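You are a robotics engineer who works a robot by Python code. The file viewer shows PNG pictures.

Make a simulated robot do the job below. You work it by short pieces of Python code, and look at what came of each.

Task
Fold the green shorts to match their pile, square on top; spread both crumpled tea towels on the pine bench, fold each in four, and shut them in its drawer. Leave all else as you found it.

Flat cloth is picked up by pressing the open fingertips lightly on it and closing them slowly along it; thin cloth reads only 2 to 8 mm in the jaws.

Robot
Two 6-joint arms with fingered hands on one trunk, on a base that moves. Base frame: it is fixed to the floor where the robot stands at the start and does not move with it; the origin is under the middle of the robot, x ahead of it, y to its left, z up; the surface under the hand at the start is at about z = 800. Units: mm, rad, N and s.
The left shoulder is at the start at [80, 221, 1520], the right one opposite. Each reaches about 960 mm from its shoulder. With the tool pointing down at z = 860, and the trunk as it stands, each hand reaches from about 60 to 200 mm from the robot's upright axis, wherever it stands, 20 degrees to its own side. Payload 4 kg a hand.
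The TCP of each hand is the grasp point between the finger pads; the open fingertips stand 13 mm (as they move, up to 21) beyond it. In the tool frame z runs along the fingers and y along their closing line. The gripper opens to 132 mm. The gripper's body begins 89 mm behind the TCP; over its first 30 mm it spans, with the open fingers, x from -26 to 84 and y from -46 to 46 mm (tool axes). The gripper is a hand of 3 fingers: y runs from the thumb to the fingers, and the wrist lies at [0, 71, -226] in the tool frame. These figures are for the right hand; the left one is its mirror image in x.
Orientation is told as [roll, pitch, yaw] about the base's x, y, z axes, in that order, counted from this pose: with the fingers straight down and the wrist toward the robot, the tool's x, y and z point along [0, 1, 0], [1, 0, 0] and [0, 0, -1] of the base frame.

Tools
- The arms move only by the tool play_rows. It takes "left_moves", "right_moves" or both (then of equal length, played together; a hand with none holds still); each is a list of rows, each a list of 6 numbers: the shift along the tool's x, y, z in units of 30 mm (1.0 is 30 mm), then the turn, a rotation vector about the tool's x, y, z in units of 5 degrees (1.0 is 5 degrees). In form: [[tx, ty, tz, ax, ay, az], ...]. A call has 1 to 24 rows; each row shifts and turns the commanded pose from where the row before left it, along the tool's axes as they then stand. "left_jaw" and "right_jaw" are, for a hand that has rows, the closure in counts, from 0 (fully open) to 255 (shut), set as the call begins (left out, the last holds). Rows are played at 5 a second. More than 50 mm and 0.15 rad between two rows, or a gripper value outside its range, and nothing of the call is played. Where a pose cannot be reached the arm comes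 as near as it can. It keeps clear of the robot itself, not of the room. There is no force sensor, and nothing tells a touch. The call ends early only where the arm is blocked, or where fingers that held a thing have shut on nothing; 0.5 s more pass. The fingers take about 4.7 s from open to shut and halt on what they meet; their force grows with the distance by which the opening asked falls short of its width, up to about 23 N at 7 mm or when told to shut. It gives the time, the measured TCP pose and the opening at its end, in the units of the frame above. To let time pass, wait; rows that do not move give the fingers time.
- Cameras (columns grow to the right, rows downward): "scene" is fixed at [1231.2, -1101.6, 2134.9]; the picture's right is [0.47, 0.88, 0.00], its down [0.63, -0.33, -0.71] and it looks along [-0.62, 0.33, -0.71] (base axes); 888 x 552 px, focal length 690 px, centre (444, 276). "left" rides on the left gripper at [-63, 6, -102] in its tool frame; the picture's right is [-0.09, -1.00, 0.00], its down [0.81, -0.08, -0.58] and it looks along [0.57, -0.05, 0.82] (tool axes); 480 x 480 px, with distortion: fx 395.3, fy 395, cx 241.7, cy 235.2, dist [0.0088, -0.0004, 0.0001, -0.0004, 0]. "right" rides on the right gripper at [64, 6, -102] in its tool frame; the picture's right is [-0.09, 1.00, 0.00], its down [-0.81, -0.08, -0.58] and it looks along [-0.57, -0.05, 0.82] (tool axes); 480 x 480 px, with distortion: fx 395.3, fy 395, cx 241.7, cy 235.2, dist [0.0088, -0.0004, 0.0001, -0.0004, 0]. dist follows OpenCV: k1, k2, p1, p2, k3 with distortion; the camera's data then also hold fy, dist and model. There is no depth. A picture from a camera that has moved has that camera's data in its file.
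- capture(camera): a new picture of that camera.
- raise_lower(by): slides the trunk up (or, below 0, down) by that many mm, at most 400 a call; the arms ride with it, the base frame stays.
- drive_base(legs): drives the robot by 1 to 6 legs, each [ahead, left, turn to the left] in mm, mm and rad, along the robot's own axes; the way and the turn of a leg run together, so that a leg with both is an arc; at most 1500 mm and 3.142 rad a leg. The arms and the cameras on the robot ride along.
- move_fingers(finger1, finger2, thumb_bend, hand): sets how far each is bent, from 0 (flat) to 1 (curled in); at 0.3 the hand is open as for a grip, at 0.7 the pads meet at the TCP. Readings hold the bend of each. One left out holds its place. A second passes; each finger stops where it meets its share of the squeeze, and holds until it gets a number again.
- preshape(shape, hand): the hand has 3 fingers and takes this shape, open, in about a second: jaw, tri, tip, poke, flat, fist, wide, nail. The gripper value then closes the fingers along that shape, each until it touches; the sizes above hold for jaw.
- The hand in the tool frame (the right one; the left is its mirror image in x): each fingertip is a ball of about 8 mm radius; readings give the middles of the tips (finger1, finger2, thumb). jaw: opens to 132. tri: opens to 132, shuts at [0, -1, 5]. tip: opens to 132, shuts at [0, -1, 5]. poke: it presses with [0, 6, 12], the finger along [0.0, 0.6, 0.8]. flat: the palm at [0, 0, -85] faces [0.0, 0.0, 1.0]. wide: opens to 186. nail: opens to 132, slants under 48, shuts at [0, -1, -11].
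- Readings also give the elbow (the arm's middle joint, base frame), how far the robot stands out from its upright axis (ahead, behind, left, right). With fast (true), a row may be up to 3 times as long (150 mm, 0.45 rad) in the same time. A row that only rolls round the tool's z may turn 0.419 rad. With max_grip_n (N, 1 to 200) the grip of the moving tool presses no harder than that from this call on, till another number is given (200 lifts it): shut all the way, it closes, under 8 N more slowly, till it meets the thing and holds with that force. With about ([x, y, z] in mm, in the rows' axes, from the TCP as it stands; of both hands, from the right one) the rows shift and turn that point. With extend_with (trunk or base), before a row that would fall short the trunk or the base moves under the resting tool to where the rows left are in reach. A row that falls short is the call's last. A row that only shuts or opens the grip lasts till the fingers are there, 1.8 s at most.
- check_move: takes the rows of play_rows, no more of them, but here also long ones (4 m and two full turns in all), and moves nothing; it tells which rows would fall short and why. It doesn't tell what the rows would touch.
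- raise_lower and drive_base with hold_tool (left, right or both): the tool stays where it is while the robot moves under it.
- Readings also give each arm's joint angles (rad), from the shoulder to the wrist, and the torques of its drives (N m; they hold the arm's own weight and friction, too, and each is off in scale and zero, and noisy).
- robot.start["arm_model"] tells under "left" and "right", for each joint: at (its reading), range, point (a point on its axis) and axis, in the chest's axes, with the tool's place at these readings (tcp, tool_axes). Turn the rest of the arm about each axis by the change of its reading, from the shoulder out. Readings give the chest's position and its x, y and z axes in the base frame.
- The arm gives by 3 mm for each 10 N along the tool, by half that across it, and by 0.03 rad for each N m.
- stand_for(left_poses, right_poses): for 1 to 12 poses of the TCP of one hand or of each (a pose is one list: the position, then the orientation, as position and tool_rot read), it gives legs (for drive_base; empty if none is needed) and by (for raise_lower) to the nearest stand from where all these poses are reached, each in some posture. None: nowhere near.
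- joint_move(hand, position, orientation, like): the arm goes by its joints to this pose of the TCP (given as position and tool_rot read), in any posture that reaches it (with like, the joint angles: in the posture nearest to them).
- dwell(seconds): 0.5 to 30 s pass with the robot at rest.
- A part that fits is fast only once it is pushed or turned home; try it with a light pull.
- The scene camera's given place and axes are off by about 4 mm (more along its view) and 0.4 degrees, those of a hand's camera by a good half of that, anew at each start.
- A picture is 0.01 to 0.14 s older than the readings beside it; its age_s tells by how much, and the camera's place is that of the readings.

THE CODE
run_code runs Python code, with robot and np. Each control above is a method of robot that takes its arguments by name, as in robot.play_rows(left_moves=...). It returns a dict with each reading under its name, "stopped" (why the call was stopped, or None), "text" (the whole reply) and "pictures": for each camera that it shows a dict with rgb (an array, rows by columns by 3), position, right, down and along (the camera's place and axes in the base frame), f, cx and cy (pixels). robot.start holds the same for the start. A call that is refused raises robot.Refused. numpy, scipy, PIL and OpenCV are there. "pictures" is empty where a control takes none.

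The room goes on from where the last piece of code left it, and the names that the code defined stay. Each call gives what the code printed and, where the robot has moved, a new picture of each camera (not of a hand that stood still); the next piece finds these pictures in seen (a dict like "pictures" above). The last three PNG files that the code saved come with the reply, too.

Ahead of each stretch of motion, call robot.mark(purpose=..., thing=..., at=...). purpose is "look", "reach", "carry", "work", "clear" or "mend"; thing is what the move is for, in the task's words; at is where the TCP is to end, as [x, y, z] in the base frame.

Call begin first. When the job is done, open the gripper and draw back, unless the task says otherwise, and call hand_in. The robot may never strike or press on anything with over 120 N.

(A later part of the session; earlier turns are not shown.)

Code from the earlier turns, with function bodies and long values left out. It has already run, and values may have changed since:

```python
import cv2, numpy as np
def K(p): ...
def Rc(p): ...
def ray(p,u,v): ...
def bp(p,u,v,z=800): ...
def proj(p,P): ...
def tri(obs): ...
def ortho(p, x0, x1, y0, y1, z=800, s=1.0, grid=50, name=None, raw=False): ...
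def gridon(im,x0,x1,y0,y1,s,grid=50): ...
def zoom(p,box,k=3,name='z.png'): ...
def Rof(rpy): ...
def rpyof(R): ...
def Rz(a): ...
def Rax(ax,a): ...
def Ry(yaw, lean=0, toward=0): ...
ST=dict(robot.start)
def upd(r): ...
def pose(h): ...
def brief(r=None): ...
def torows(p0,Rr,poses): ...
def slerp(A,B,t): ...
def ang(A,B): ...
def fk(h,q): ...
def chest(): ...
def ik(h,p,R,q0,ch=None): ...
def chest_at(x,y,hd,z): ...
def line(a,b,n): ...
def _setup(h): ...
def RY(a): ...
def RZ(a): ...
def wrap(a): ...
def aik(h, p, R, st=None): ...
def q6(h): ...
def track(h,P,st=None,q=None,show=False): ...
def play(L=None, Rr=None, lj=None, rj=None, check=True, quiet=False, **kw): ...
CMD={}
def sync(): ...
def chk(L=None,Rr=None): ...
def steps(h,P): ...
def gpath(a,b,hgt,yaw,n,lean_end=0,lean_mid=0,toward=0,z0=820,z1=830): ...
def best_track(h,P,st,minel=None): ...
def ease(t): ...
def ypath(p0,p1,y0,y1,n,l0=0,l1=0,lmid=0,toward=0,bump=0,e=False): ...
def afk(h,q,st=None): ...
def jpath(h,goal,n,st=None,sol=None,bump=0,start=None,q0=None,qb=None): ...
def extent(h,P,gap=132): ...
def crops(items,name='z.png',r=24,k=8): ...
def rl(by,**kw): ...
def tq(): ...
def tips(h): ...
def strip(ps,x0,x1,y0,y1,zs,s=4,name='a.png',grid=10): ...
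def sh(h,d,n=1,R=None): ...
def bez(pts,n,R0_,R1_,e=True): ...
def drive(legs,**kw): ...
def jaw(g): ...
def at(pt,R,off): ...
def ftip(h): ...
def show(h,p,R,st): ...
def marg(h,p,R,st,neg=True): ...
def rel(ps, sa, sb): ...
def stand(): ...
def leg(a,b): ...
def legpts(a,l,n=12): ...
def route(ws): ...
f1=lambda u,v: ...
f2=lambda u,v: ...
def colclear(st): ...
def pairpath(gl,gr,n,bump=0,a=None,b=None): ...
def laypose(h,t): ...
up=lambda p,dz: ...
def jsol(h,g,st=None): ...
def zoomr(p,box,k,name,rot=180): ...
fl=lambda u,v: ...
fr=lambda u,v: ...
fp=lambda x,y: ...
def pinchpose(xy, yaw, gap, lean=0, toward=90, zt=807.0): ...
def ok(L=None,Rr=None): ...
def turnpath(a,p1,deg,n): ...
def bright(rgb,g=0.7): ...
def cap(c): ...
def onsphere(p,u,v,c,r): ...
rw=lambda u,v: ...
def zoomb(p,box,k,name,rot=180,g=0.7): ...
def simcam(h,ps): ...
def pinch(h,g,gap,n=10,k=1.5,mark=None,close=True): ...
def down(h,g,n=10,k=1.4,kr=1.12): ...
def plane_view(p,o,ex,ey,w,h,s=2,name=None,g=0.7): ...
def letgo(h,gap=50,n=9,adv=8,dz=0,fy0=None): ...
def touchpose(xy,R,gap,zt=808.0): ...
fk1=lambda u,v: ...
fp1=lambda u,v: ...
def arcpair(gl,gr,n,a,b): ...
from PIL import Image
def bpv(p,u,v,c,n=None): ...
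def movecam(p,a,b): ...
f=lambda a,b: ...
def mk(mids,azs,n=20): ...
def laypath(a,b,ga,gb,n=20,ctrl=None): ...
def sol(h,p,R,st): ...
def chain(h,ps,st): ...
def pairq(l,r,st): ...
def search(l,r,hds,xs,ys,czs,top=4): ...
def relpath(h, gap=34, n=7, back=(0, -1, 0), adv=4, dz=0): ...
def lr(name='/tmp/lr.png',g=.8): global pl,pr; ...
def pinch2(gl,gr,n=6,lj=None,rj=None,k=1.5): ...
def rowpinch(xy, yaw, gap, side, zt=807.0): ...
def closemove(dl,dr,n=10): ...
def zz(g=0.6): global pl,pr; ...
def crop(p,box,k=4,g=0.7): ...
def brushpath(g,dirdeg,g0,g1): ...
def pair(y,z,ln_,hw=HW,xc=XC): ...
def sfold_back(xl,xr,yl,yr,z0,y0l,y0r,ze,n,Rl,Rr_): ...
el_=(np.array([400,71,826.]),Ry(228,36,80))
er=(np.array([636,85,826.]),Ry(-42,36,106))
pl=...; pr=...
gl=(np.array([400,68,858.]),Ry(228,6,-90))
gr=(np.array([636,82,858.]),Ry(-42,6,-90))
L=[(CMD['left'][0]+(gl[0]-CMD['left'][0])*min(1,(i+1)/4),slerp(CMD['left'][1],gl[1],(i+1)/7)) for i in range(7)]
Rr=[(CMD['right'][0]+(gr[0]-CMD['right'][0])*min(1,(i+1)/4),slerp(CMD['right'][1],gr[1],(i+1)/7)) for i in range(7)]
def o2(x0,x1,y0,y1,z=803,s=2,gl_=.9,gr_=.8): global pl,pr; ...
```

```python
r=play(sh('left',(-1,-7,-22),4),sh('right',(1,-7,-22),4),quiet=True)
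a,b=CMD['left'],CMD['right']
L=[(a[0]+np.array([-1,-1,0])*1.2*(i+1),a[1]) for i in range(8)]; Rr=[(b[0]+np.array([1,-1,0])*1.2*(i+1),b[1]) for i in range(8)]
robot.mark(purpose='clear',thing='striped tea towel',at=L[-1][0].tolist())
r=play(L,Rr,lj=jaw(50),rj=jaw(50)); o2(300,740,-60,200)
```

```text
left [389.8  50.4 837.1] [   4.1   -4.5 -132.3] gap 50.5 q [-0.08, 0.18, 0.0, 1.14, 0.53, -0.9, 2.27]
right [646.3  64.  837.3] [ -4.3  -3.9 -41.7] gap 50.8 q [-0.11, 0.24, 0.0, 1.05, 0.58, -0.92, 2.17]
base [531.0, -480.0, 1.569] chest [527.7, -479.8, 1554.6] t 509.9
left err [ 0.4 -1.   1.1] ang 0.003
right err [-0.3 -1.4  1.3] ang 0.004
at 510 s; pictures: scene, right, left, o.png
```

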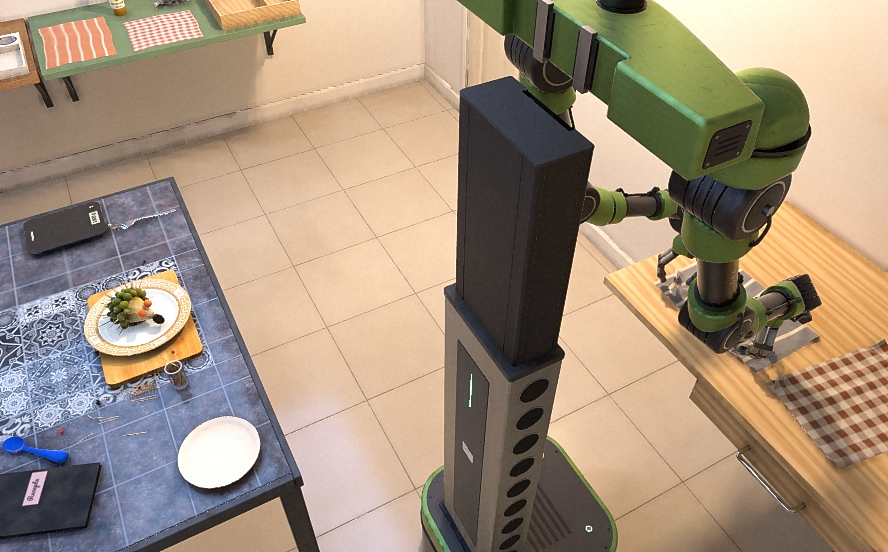

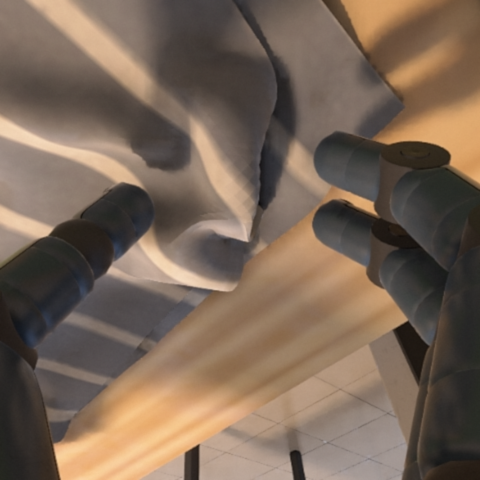

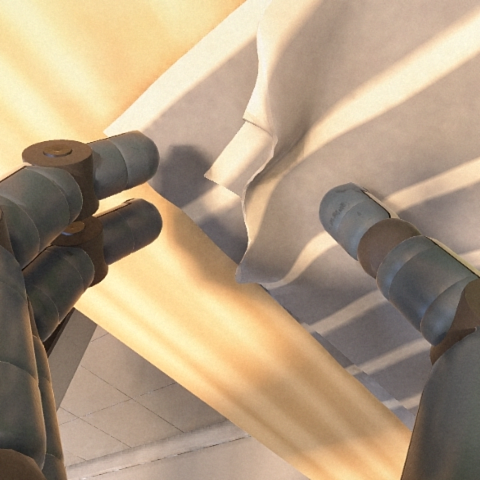

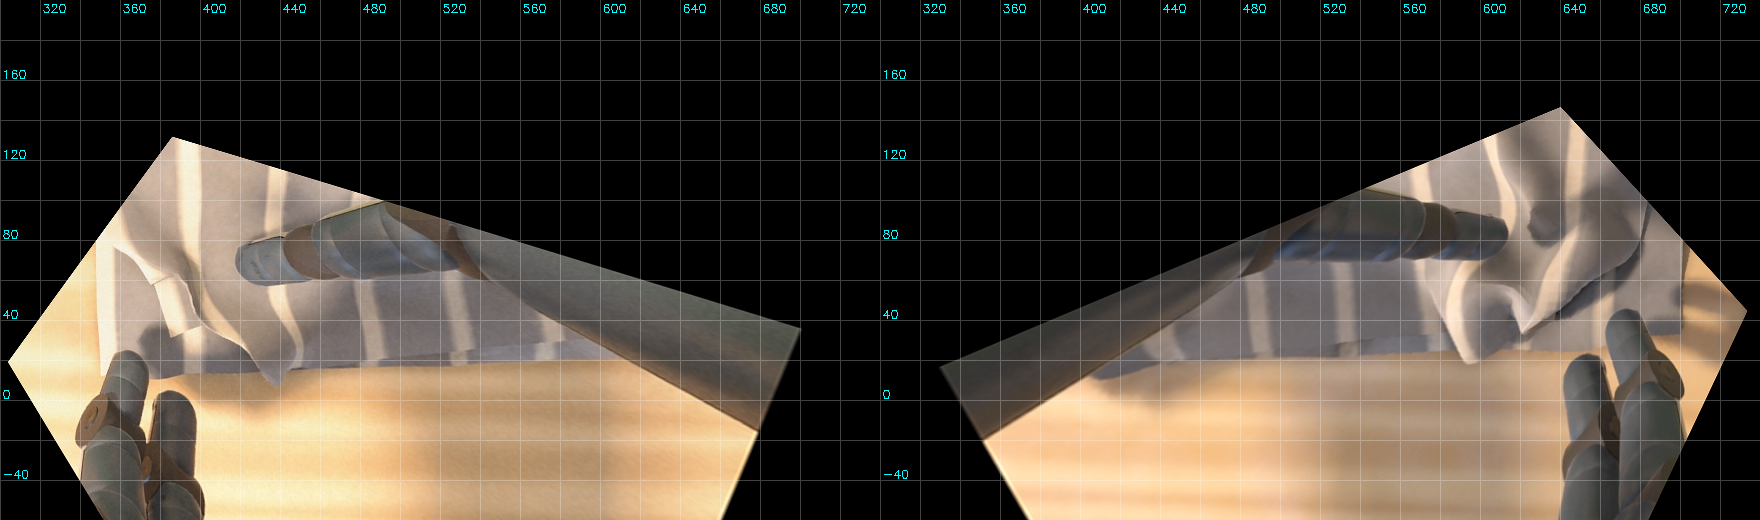

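```python
brief()
pl=cap('left'); pr=cap('right')
Image.fromarray(np.hstack([crop(pl,(130,0,390,320),3,1.1),crop(pr,(100,0,360,320),3,0.6)])).save('/tmp/a.png')
sc=cap('scene'); Image.fromarray(sc['rgb']).crop((640,240,840,390)).resize((200*6,150*6),Image.LANCZOS).save('/tmp/s.png')
```

```text
left [389.8  50.4 837.1] [   4.1   -4.5 -132.3] gap 50.5 q [-0.08, 0.18, 0.0, 1.14, 0.53, -0.9, 2.27]
right [646.3  64.  837.3] [ -4.3  -3.9 -41.7] gap 50.8 q [-0.11, 0.24, 0.0, 1.05, 0.58, -0.92, 2.17]
base [531.0, -480.0, 1.569] chest [527.7, -479.8, 1554.6] t 509.9
at 510 s; pictures: a.png, s.png
```

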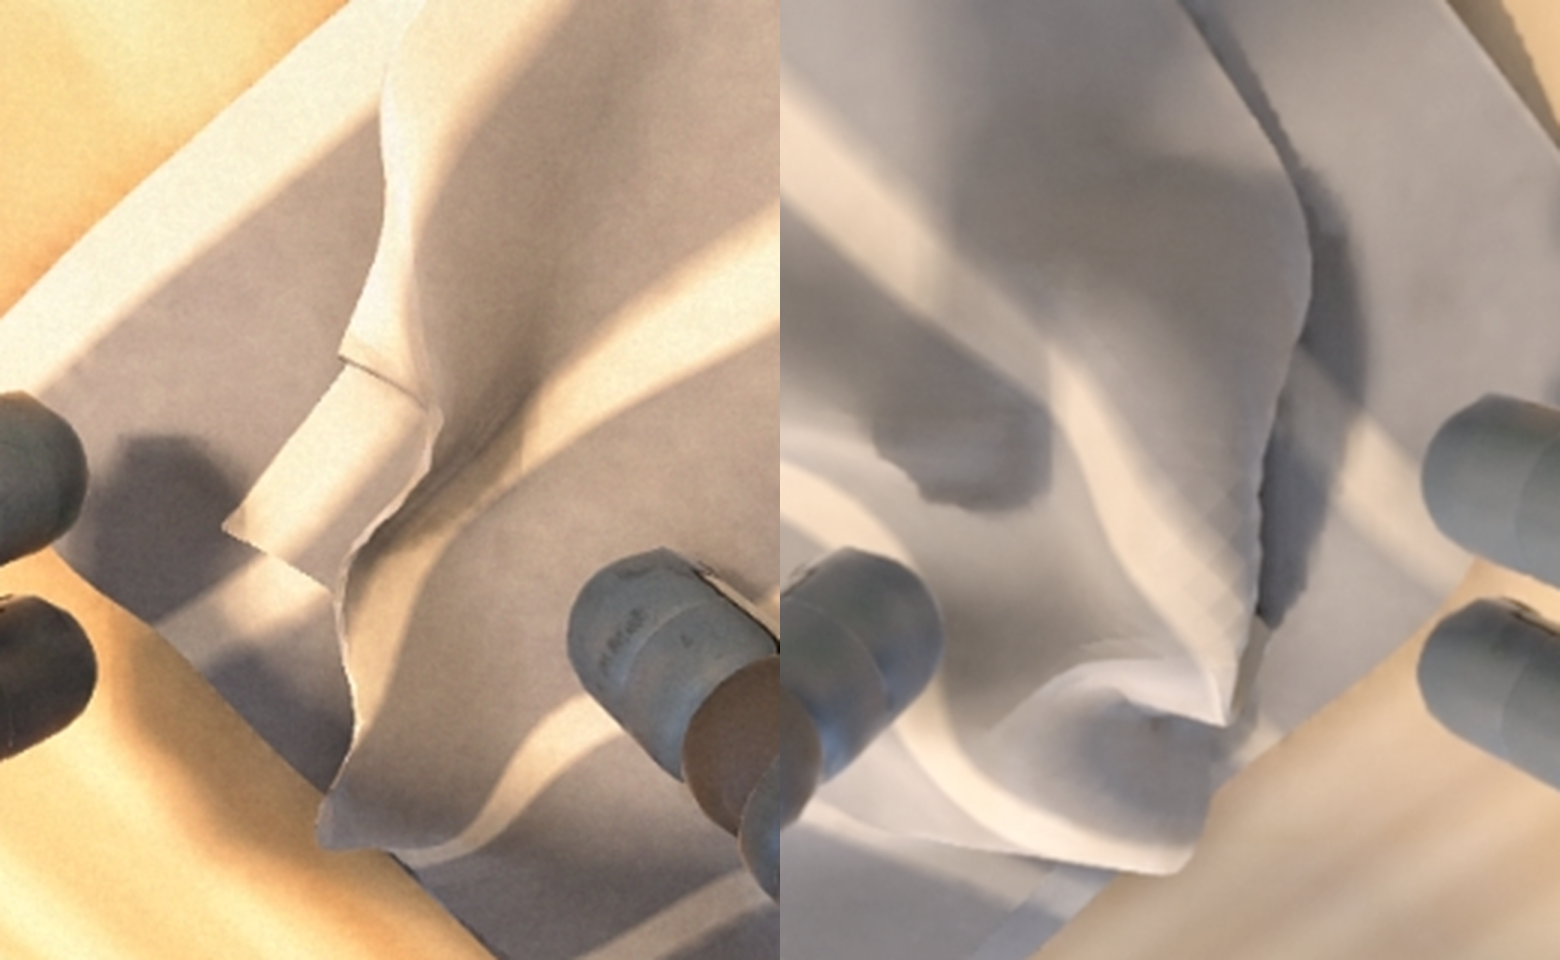

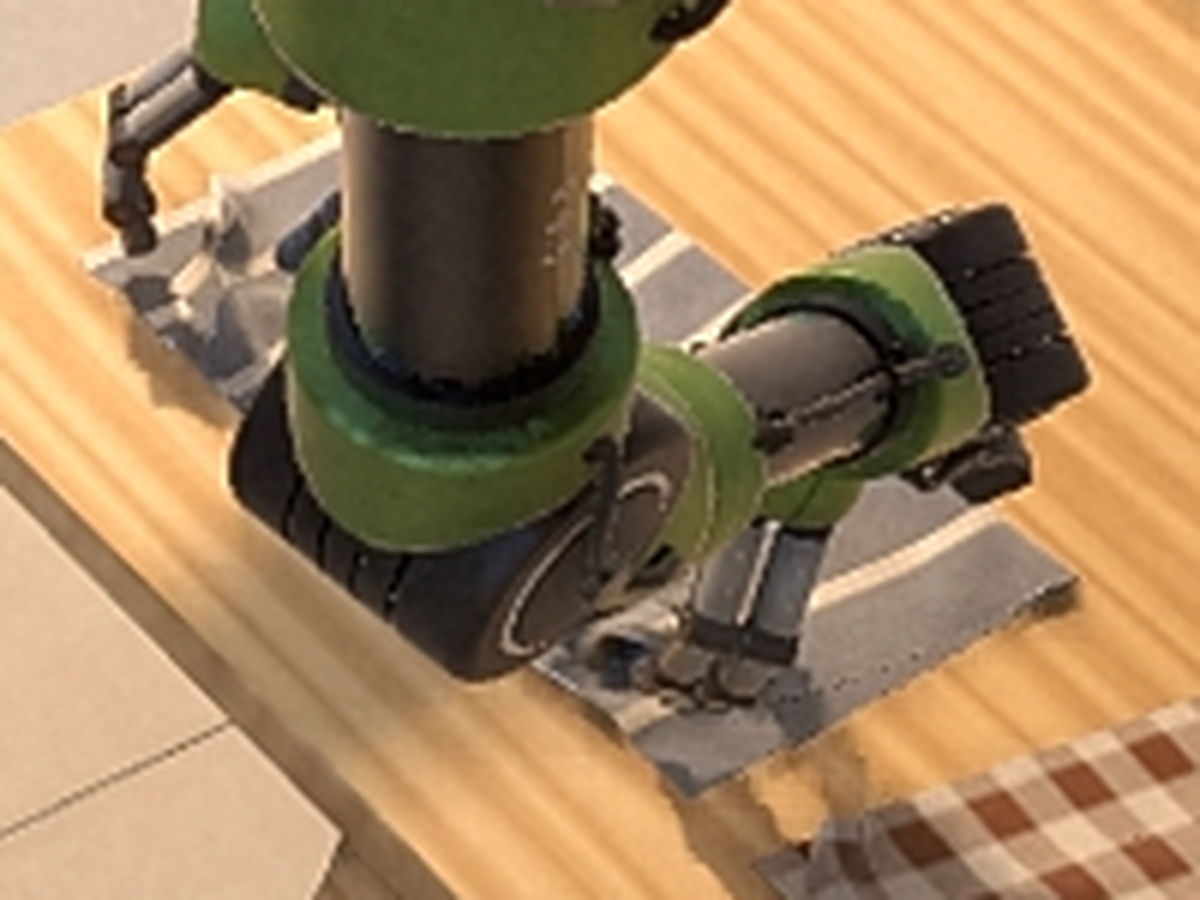

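```python
print(pl['position'],pr['position'])
def onefinger(xy,R,gap,zt):
    u=gap/2+7.5; W=np.array([[12,u,5.4],[-12,u,5.4],[0,-u-1,4.1]])@R.T; k=int(np.argmin(W[:,2]))
    print('lowest',k,np.round(W-W[k],1).tolist()); return np.array([xy[0]-W[k,0],xy[1]-W[k,1],zt-W[k,2]]),R
Rl=Ry(225,32,20)
t0=onefinger((384,42),Rl,50,810.6); 
gr=pinchpose((650,78),-51,44,zt=813.5)
L=bez([CMD['left'][0],t0[0]+[-14,-10,28],t0[0]+[-3,-2,8],t0[0]],8,CMD['left'][1],Rl)
L=[(p,slerp(CMD['left'][1],Rl,min(1,(i+1)/6))) for i,(p,R) in enumerate(L)]
Rr=down('right',gr,8)
print(track('left',L),steps('left',L),extent('left',L,50))
if ok(L,Rr):
    robot.mark(purpose='mend',thing='striped tea towel (corners)',at=t0[0].tolist())
    r=play(L,Rr,rj=jaw(44)); print(tips('left'),tips('right')); lr(g=0.9)
```

```text
[338.8  99.  934.7] [692.8 117.9 933.9]
lowest 1 [[15.5, -17.5, 5.4], [0.0, 0.0, 0.0], [45.2, 34.6, 35.5]]
(np.float64(0.4535242046684641), np.float64(0.16658574196545106), array([ 0.1,  0.1,  0.9,  1.5, -1. ,  1.4])) (np.float64(5.679280600499288), np.float64(0.10113097065998285)) (array([251., -36., 798.]), array([ 443.,  132., 1062.]))
left [408.2  53.  834.7] [  14.5   28.7 -131.2] gap 50.5 q [0.14, 0.13, 0.0, 0.96, 1.47, -0.97, 1.44]
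right [649.7  76.2 819.9] [ -0.2  -0.8 -51. ] gap 43.2 q [-0.13, 0.22, 0.0, 1.01, 0.55, -0.7, 2.26]
base [531.0, -480.0, 1.571] chest [527.6, -479.9, 1554.6] t 511.9
left err [ 0.4 -0.7  1.2] ang 0.005
right err [-0.6 -1.5  1.7] ang 0.004
[[384.3  41.4 811.5]
 [399.4  23.7 817.7]
 [429.2  76.4 847.2]] [[678.4  60.3 814.4]
 [659.2  44.8 814.5]
 [630.2 100.9 814.9]]
at 512 s; pictures: scene, right, left, lr.png
```

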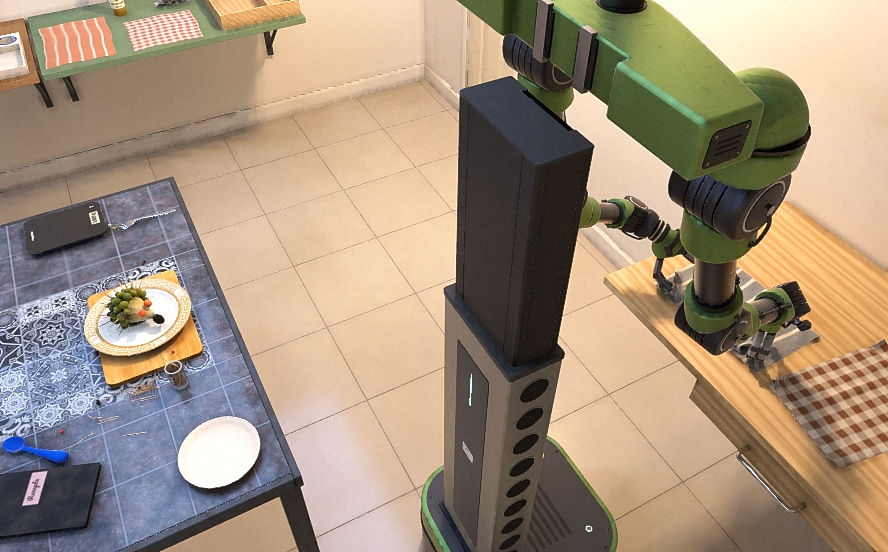

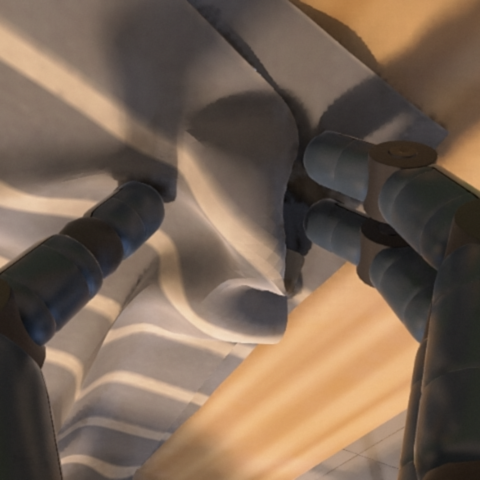

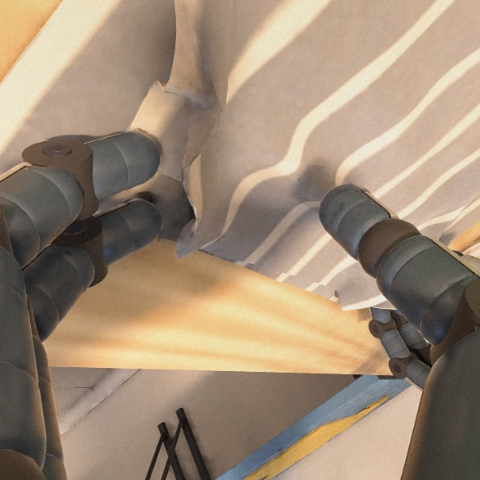

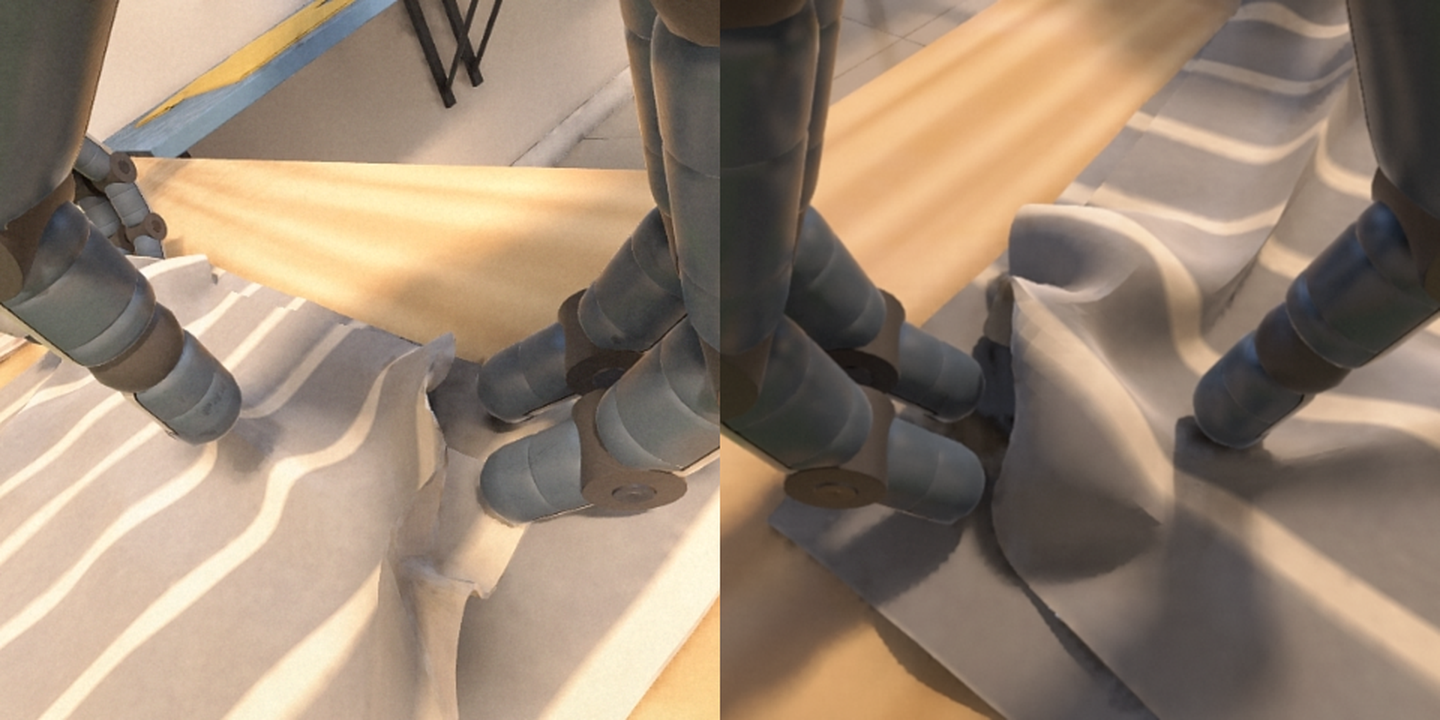

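```python
r=play(sh('left',(-34,-19,0),9),[CMD['right']]*9,rj=255); print(tips('left'),ST['right_fingertips']); lr(g=0.9)
sc=cap('scene'); Image.fromarray(sc['rgb']).crop((640,240,840,390)).resize((200*6,150*6),Image.LANCZOS).save('/tmp/s.png')
```

```text
left [374.1  34.1 834.5] [  14.5   28.7 -131.2] gap 50.5 q [0.24, 0.09, 0.0, 1.0, 1.42, -1.06, 1.44]
right [649.7  76.  819.9] [ -0.2  -0.8 -51. ] gap 0.0 q [-0.13, 0.22, 0.0, 1.01, 0.55, -0.7, 2.26]
base [531.0, -480.0, 1.569] chest [527.4, -480.2, 1554.6] t 514.3
left err [ 0.3 -0.6  1. ] ang 0.005
right err [-0.6 -1.7  1.7] ang 0.004
[[350.2  22.5 811.3]
 [365.3   4.8 817.5]
 [395.1  57.5 847. ]] [[11.9, 6.0, 7.8], [-11.9, 6.3, 7.9], [-0.3, -10.5, 5.9]]
at 514 s; pictures: scene, right, left, lr.png, s.png
```

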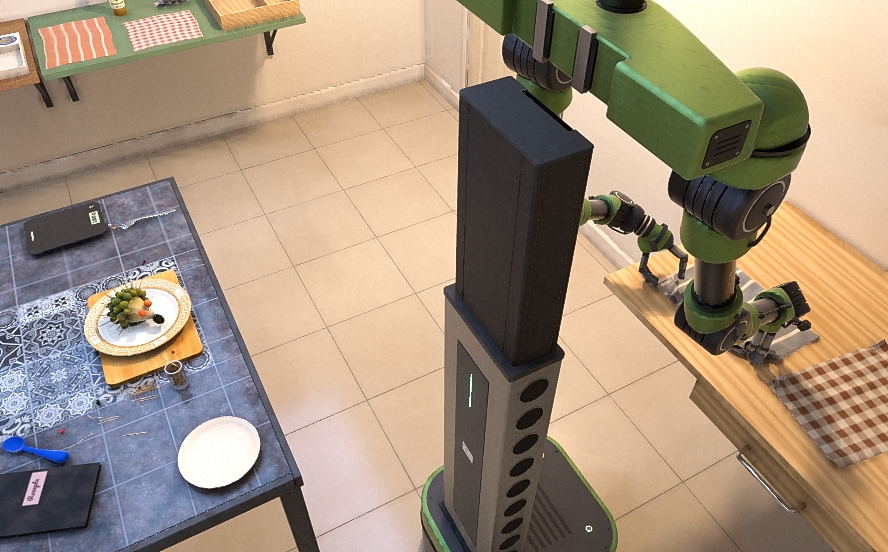

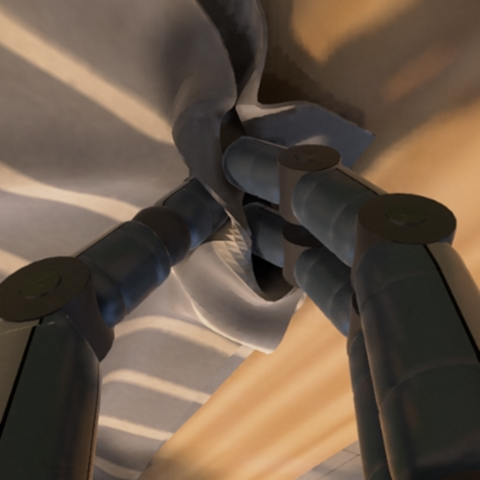

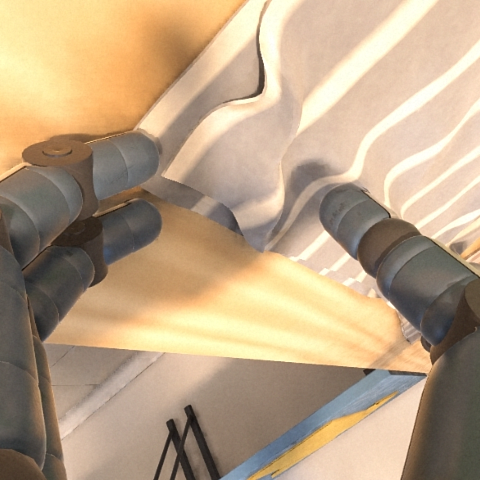

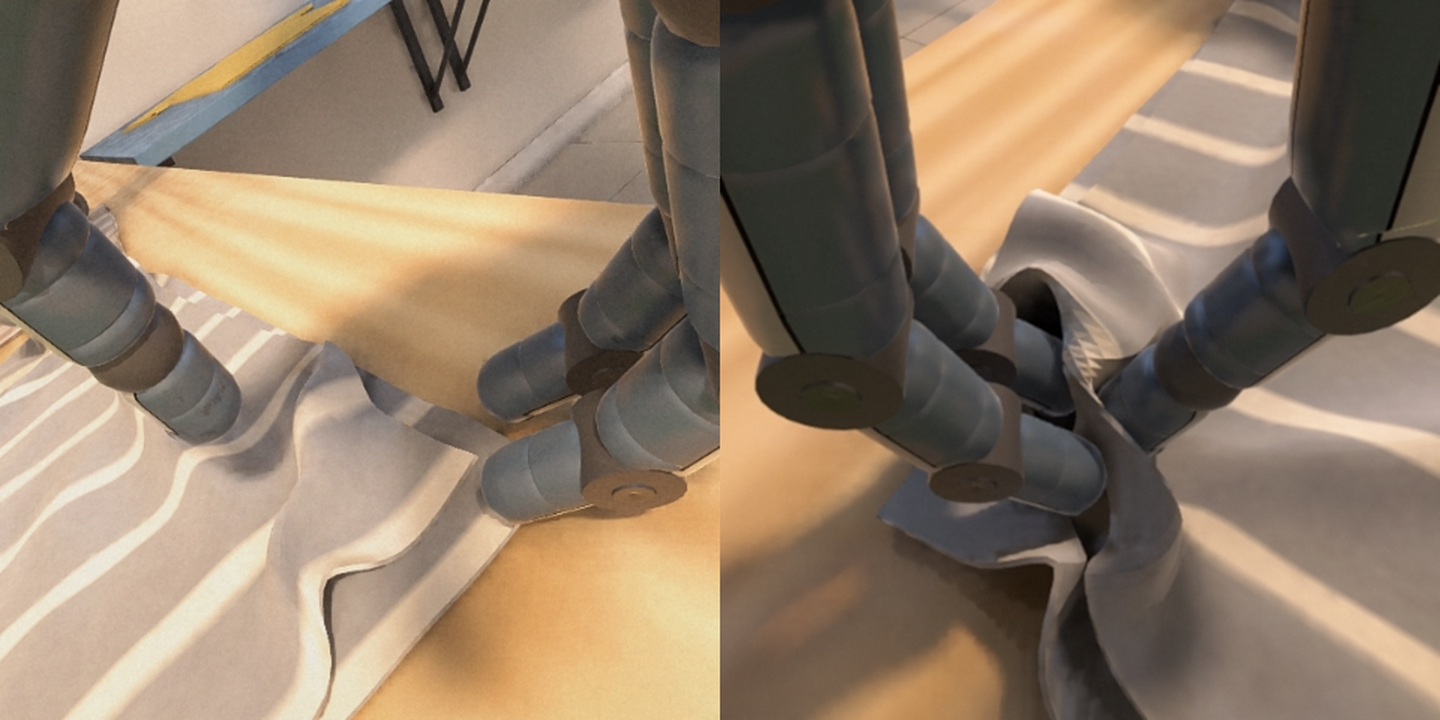

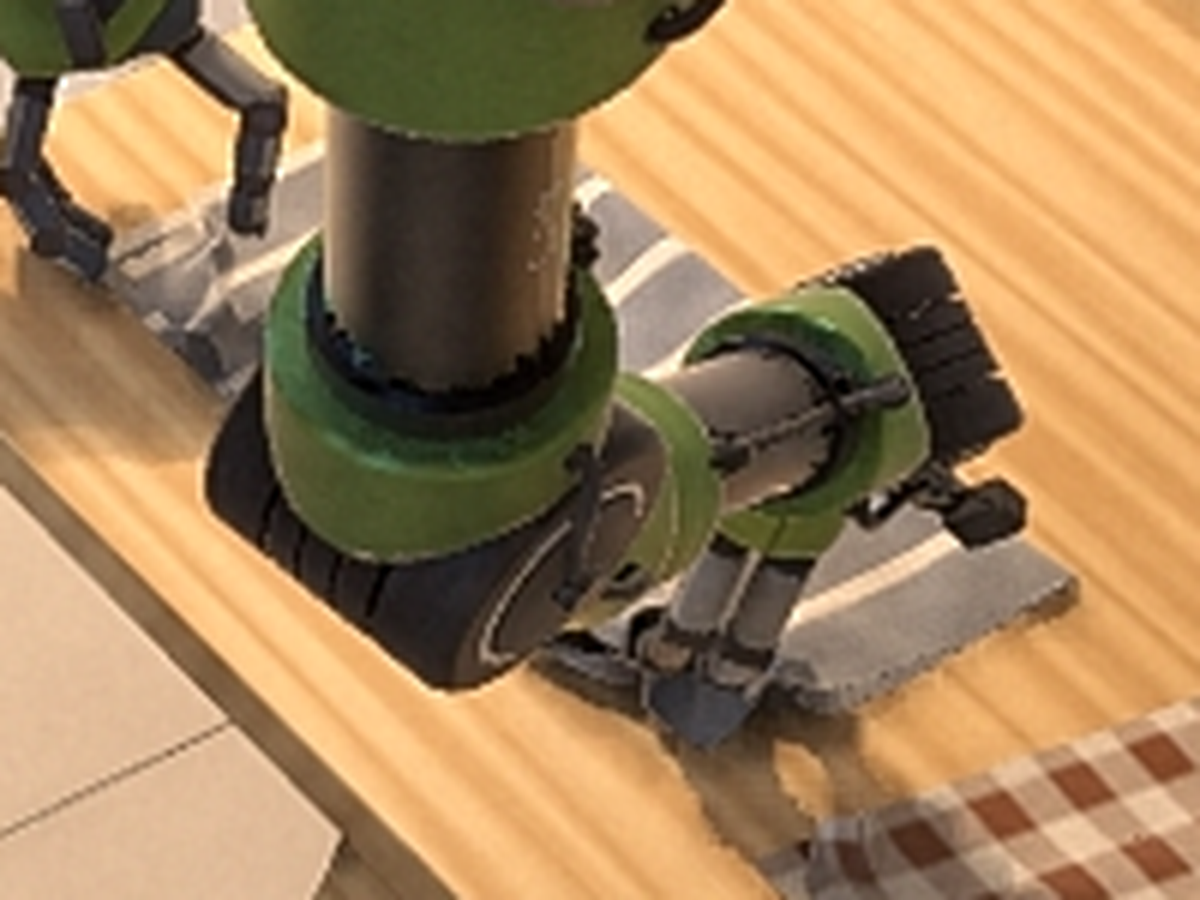

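```python
hl=(np.array([385,55,895.]),Ry(225,8,45))
L=sh('left',hl[0]-CMD['left'][0],6,hl[1]); L=[(p+[0,0,8*np.sin(np.pi*(i+1)/6)],R) for i,(p,R) in enumerate(L)]
r=play(L,sh('right',(-4,6,52),6)); lr(g=0.8)
sc=cap('scene'); Image.fromarray(sc['rgb']).crop((640,240,840,390)).resize((200*6,150*6),Image.LANCZOS).save('/tmp/s.png')
```

```text
left [385.4  54.5 895.9] [  -0.2    7.9 -134.9] gap 50.5 q [-0.02, 0.02, 0.0, 1.45, 0.69, -0.93, 2.11]
right [646.3  82.1 871.9] [ -0.2  -0.8 -51. ] gap 0.0 q [-0.14, 0.18, 0.0, 1.23, 0.45, -0.85, 2.39]
base [531.0, -480.0, 1.571] chest [527.7, -480.1, 1554.6] t 516.1
left err [ 0.4 -0.5  0.9] ang 0.005
right err [ 0.  -1.6  1.7] ang 0.004
at 516 s; pictures: scene, right, left, lr.png, s.png
```

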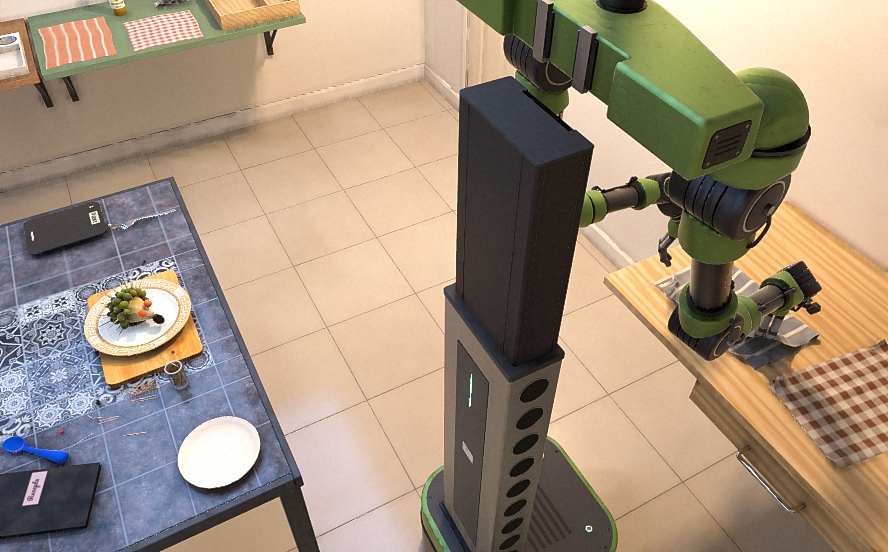

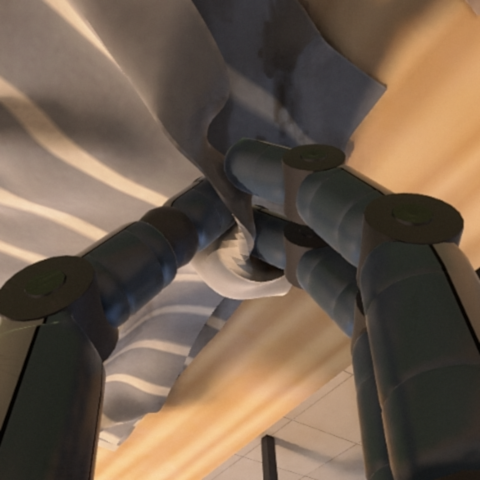

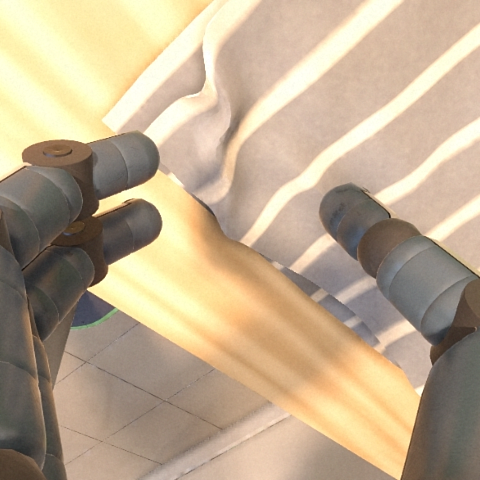

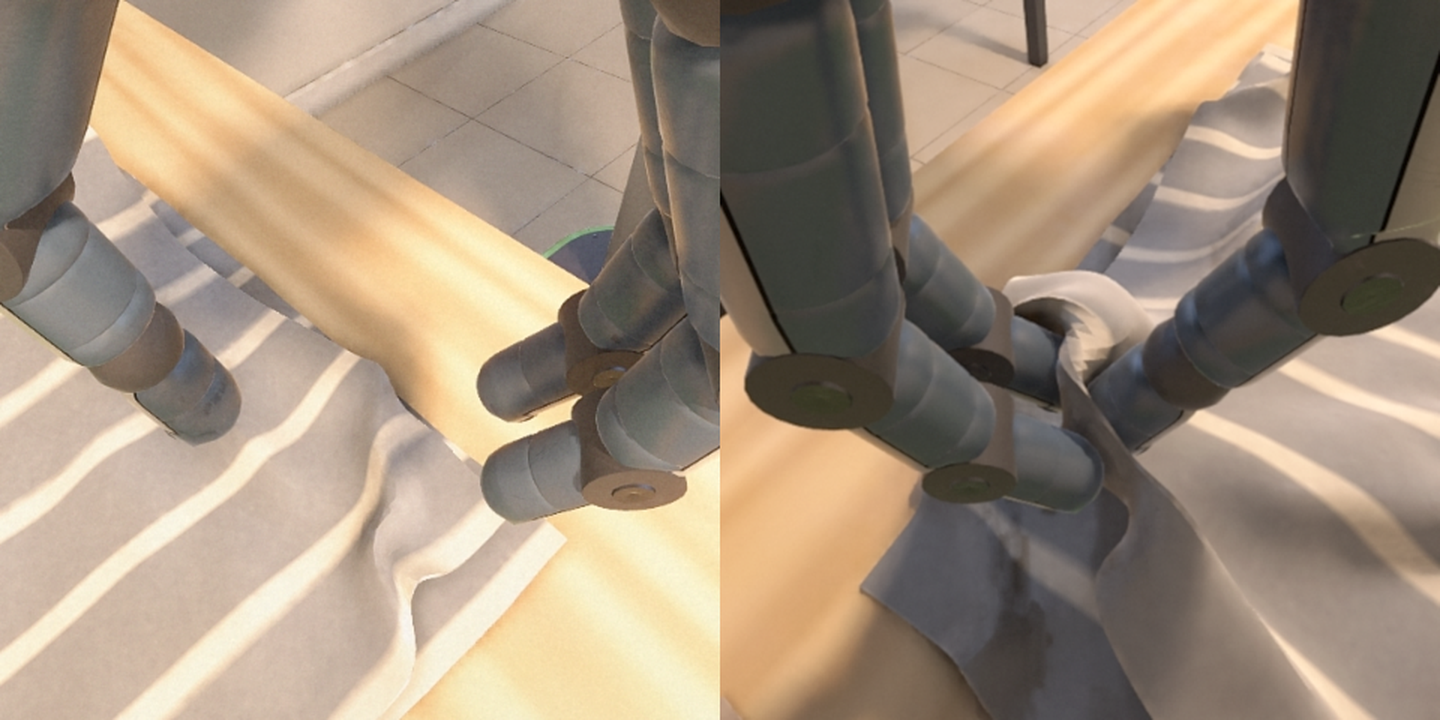

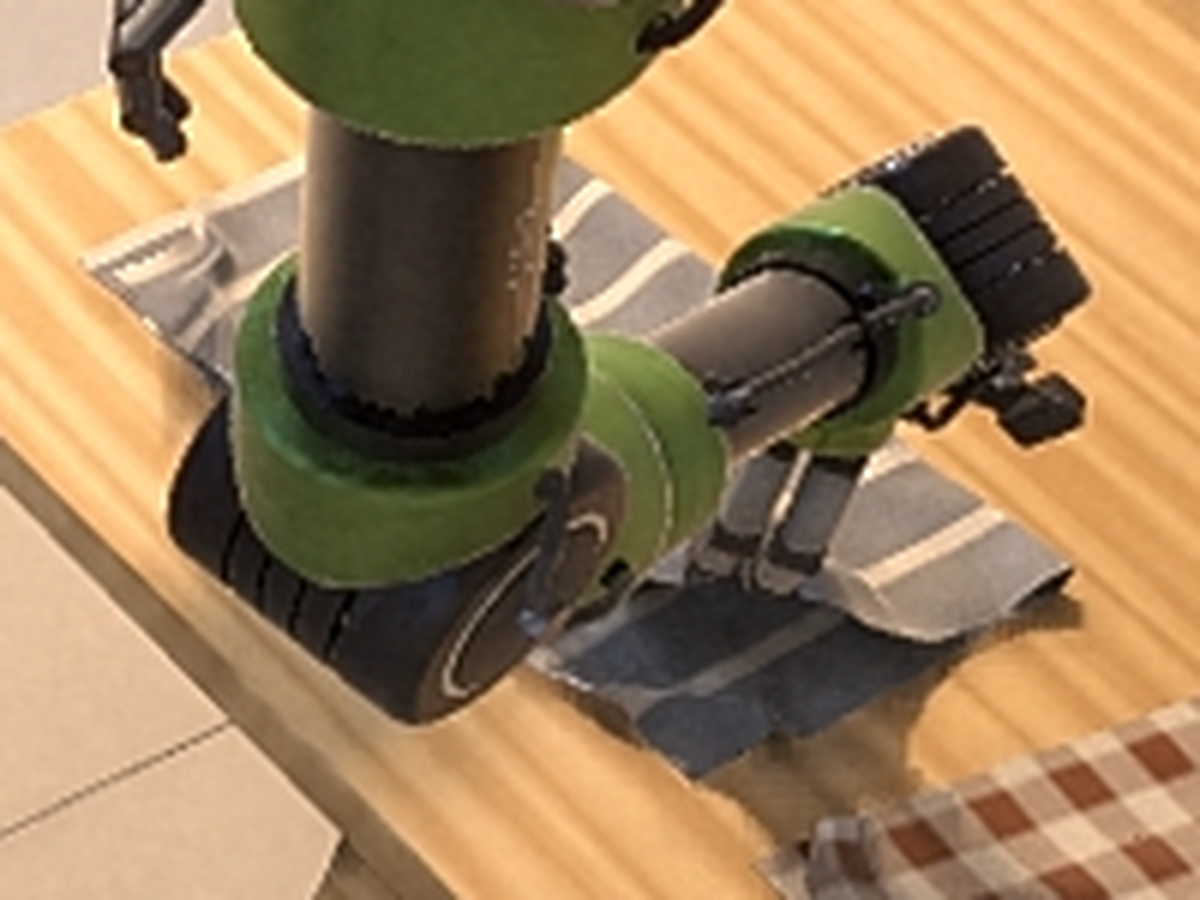

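```python
ps=cap('scene'); Image.fromarray(ps['rgb']).resize((1332,828),Image.LANCZOS).save('/tmp/s.png')
lr()
o2(300,800,-60,320,z=803,s=1.6)
brief()
print(tips('right'))
```

```text
left [385.4  54.5 895.9] [  -0.2    7.9 -134.9] gap 50.5 q [-0.02, 0.02, 0.0, 1.45, 0.69, -0.93, 2.11]
right [646.3  82.1 871.9] [ -0.2  -0.8 -51. ] gap 0.0 q [-0.14, 0.18, 0.0, 1.23, 0.45, -0.85, 2.39]
base [531.0, -480.0, 1.571] chest [527.7, -480.1, 1554.6] t 516.1
[[659.4  85.5 866.1]
 [640.7  70.  866.5]
 [642.6  87.5 866.1]]
at 516 s; pictures: s.png, lr.png, o.png
```

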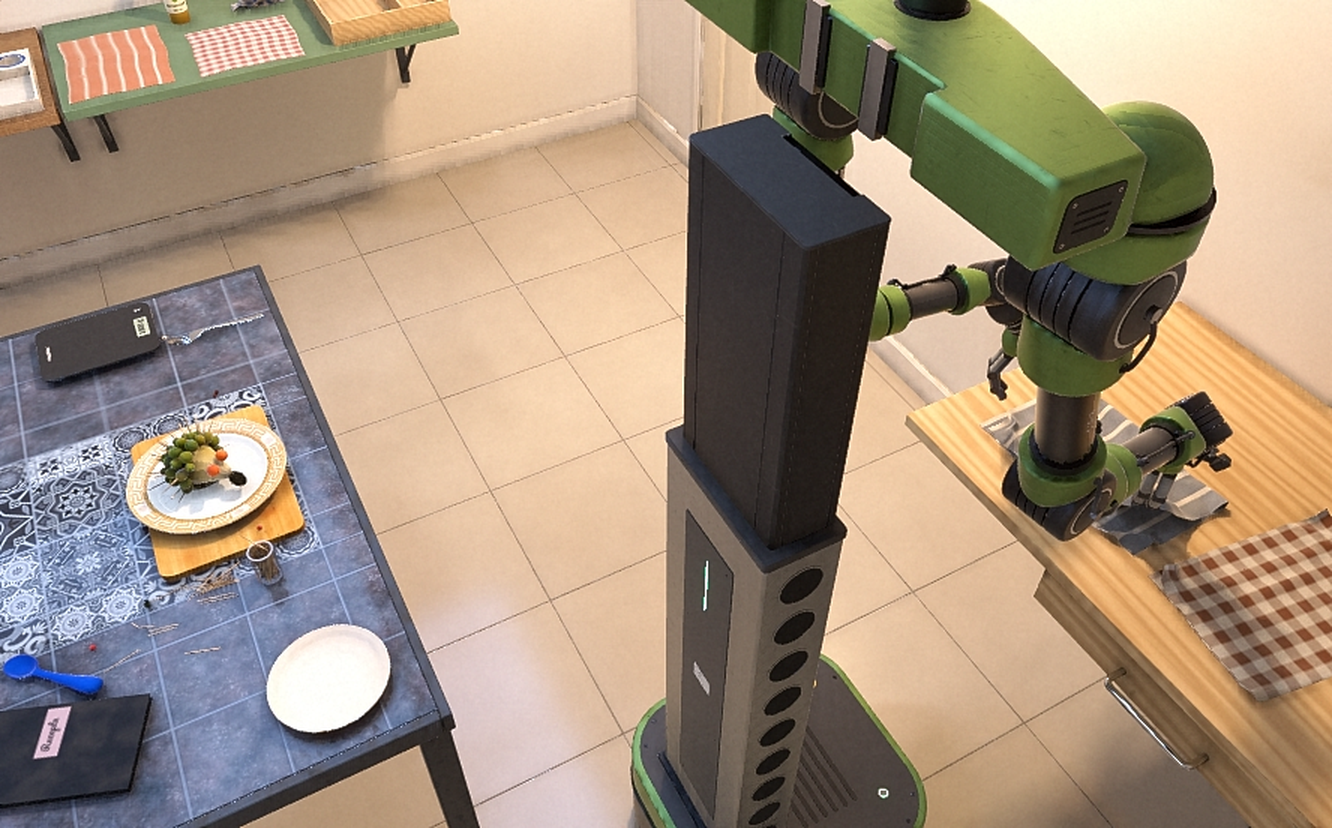

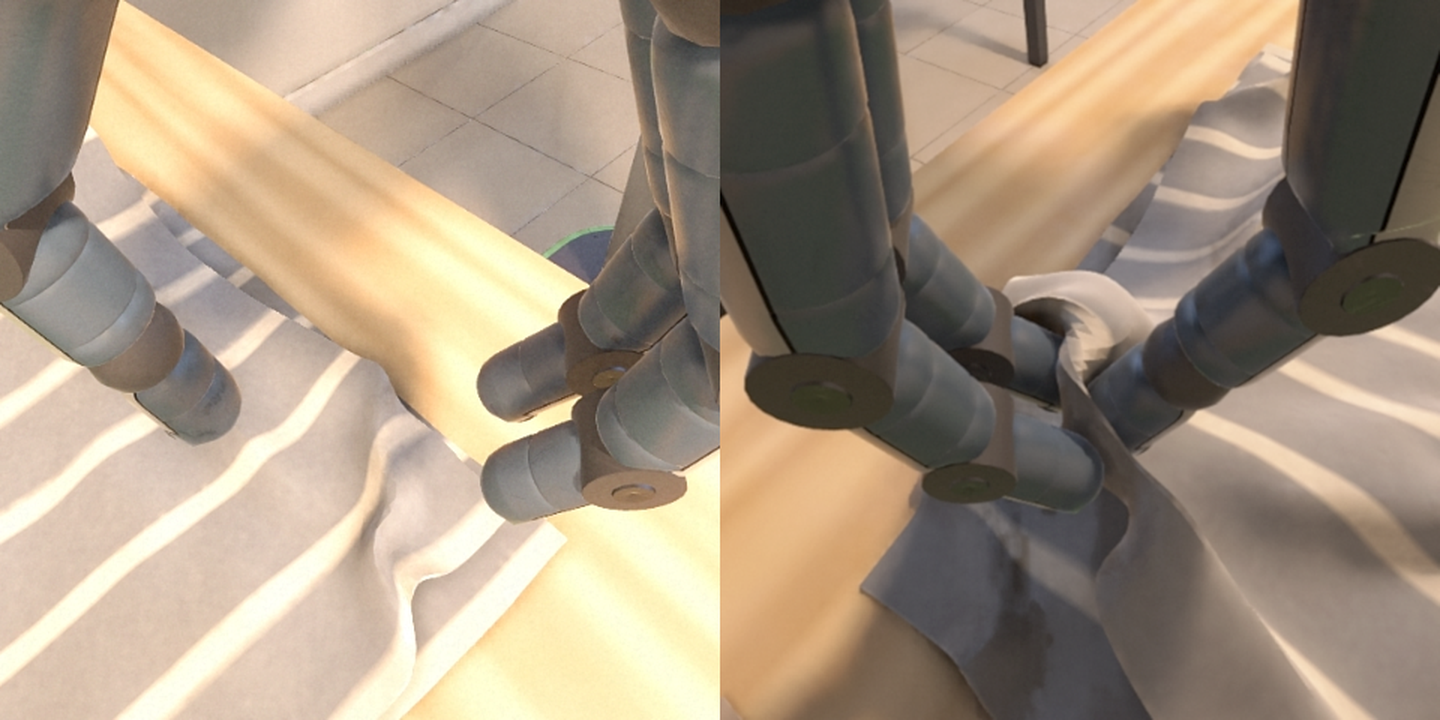

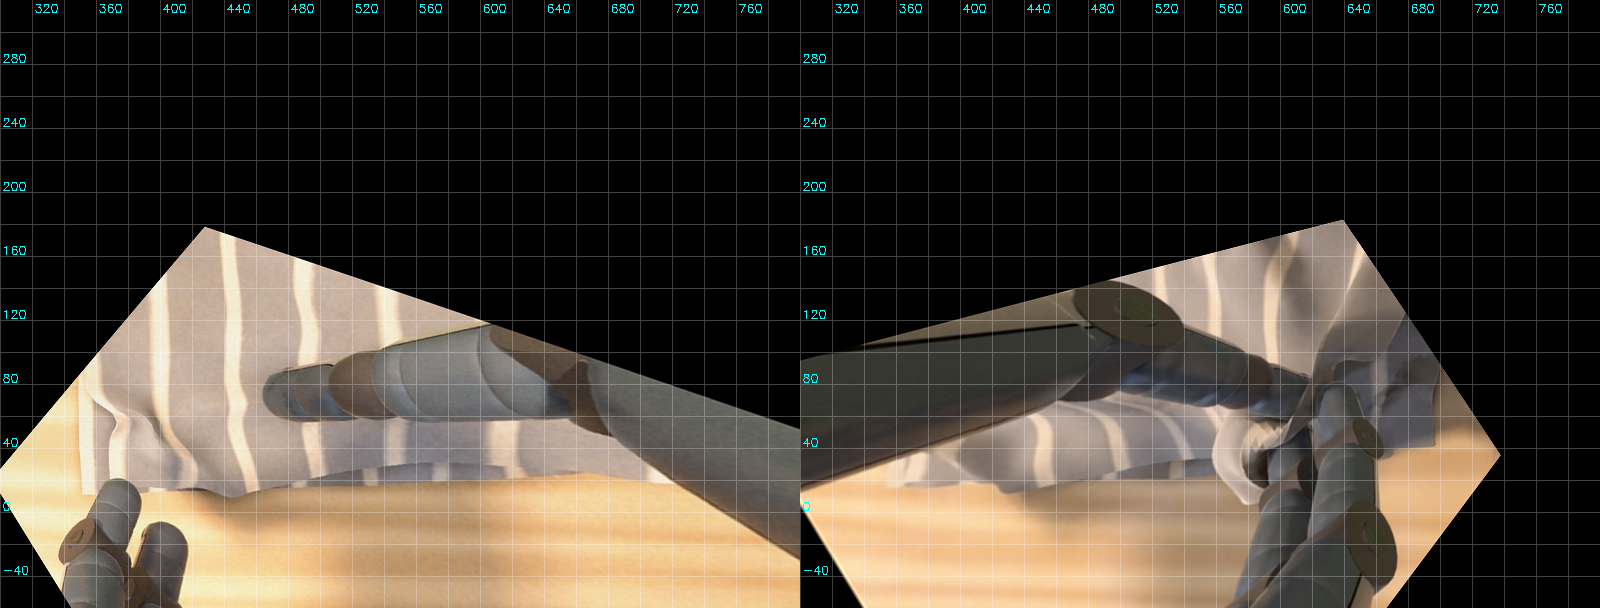

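```python
a=np.array(Image.fromarray(bright(pr['rgb'],0.6)[::-1,::-1]).crop((130,150,370,420)).resize((960,1080),Image.LANCZOS))
Image.fromarray(a).save('/tmp/z.png')
Image.fromarray(crop(ps,(720,290,850,390),k=9,g=0.7)).save('/tmp/z2.png')
print(pr['position'],pr['along'],pr['right'],pr['down'])
print(pl['position'],pl['along'])
```

```text
[698.5 119.2 973.2] [-0.5 -0.3 -0.8] [ 0.6 -0.8  0. ] [-0.7 -0.4  0.6]
[326.8  84.9 996.8] [ 0.5 -0.3 -0.8]
at 516 s; pictures: z.png, z2.png
```

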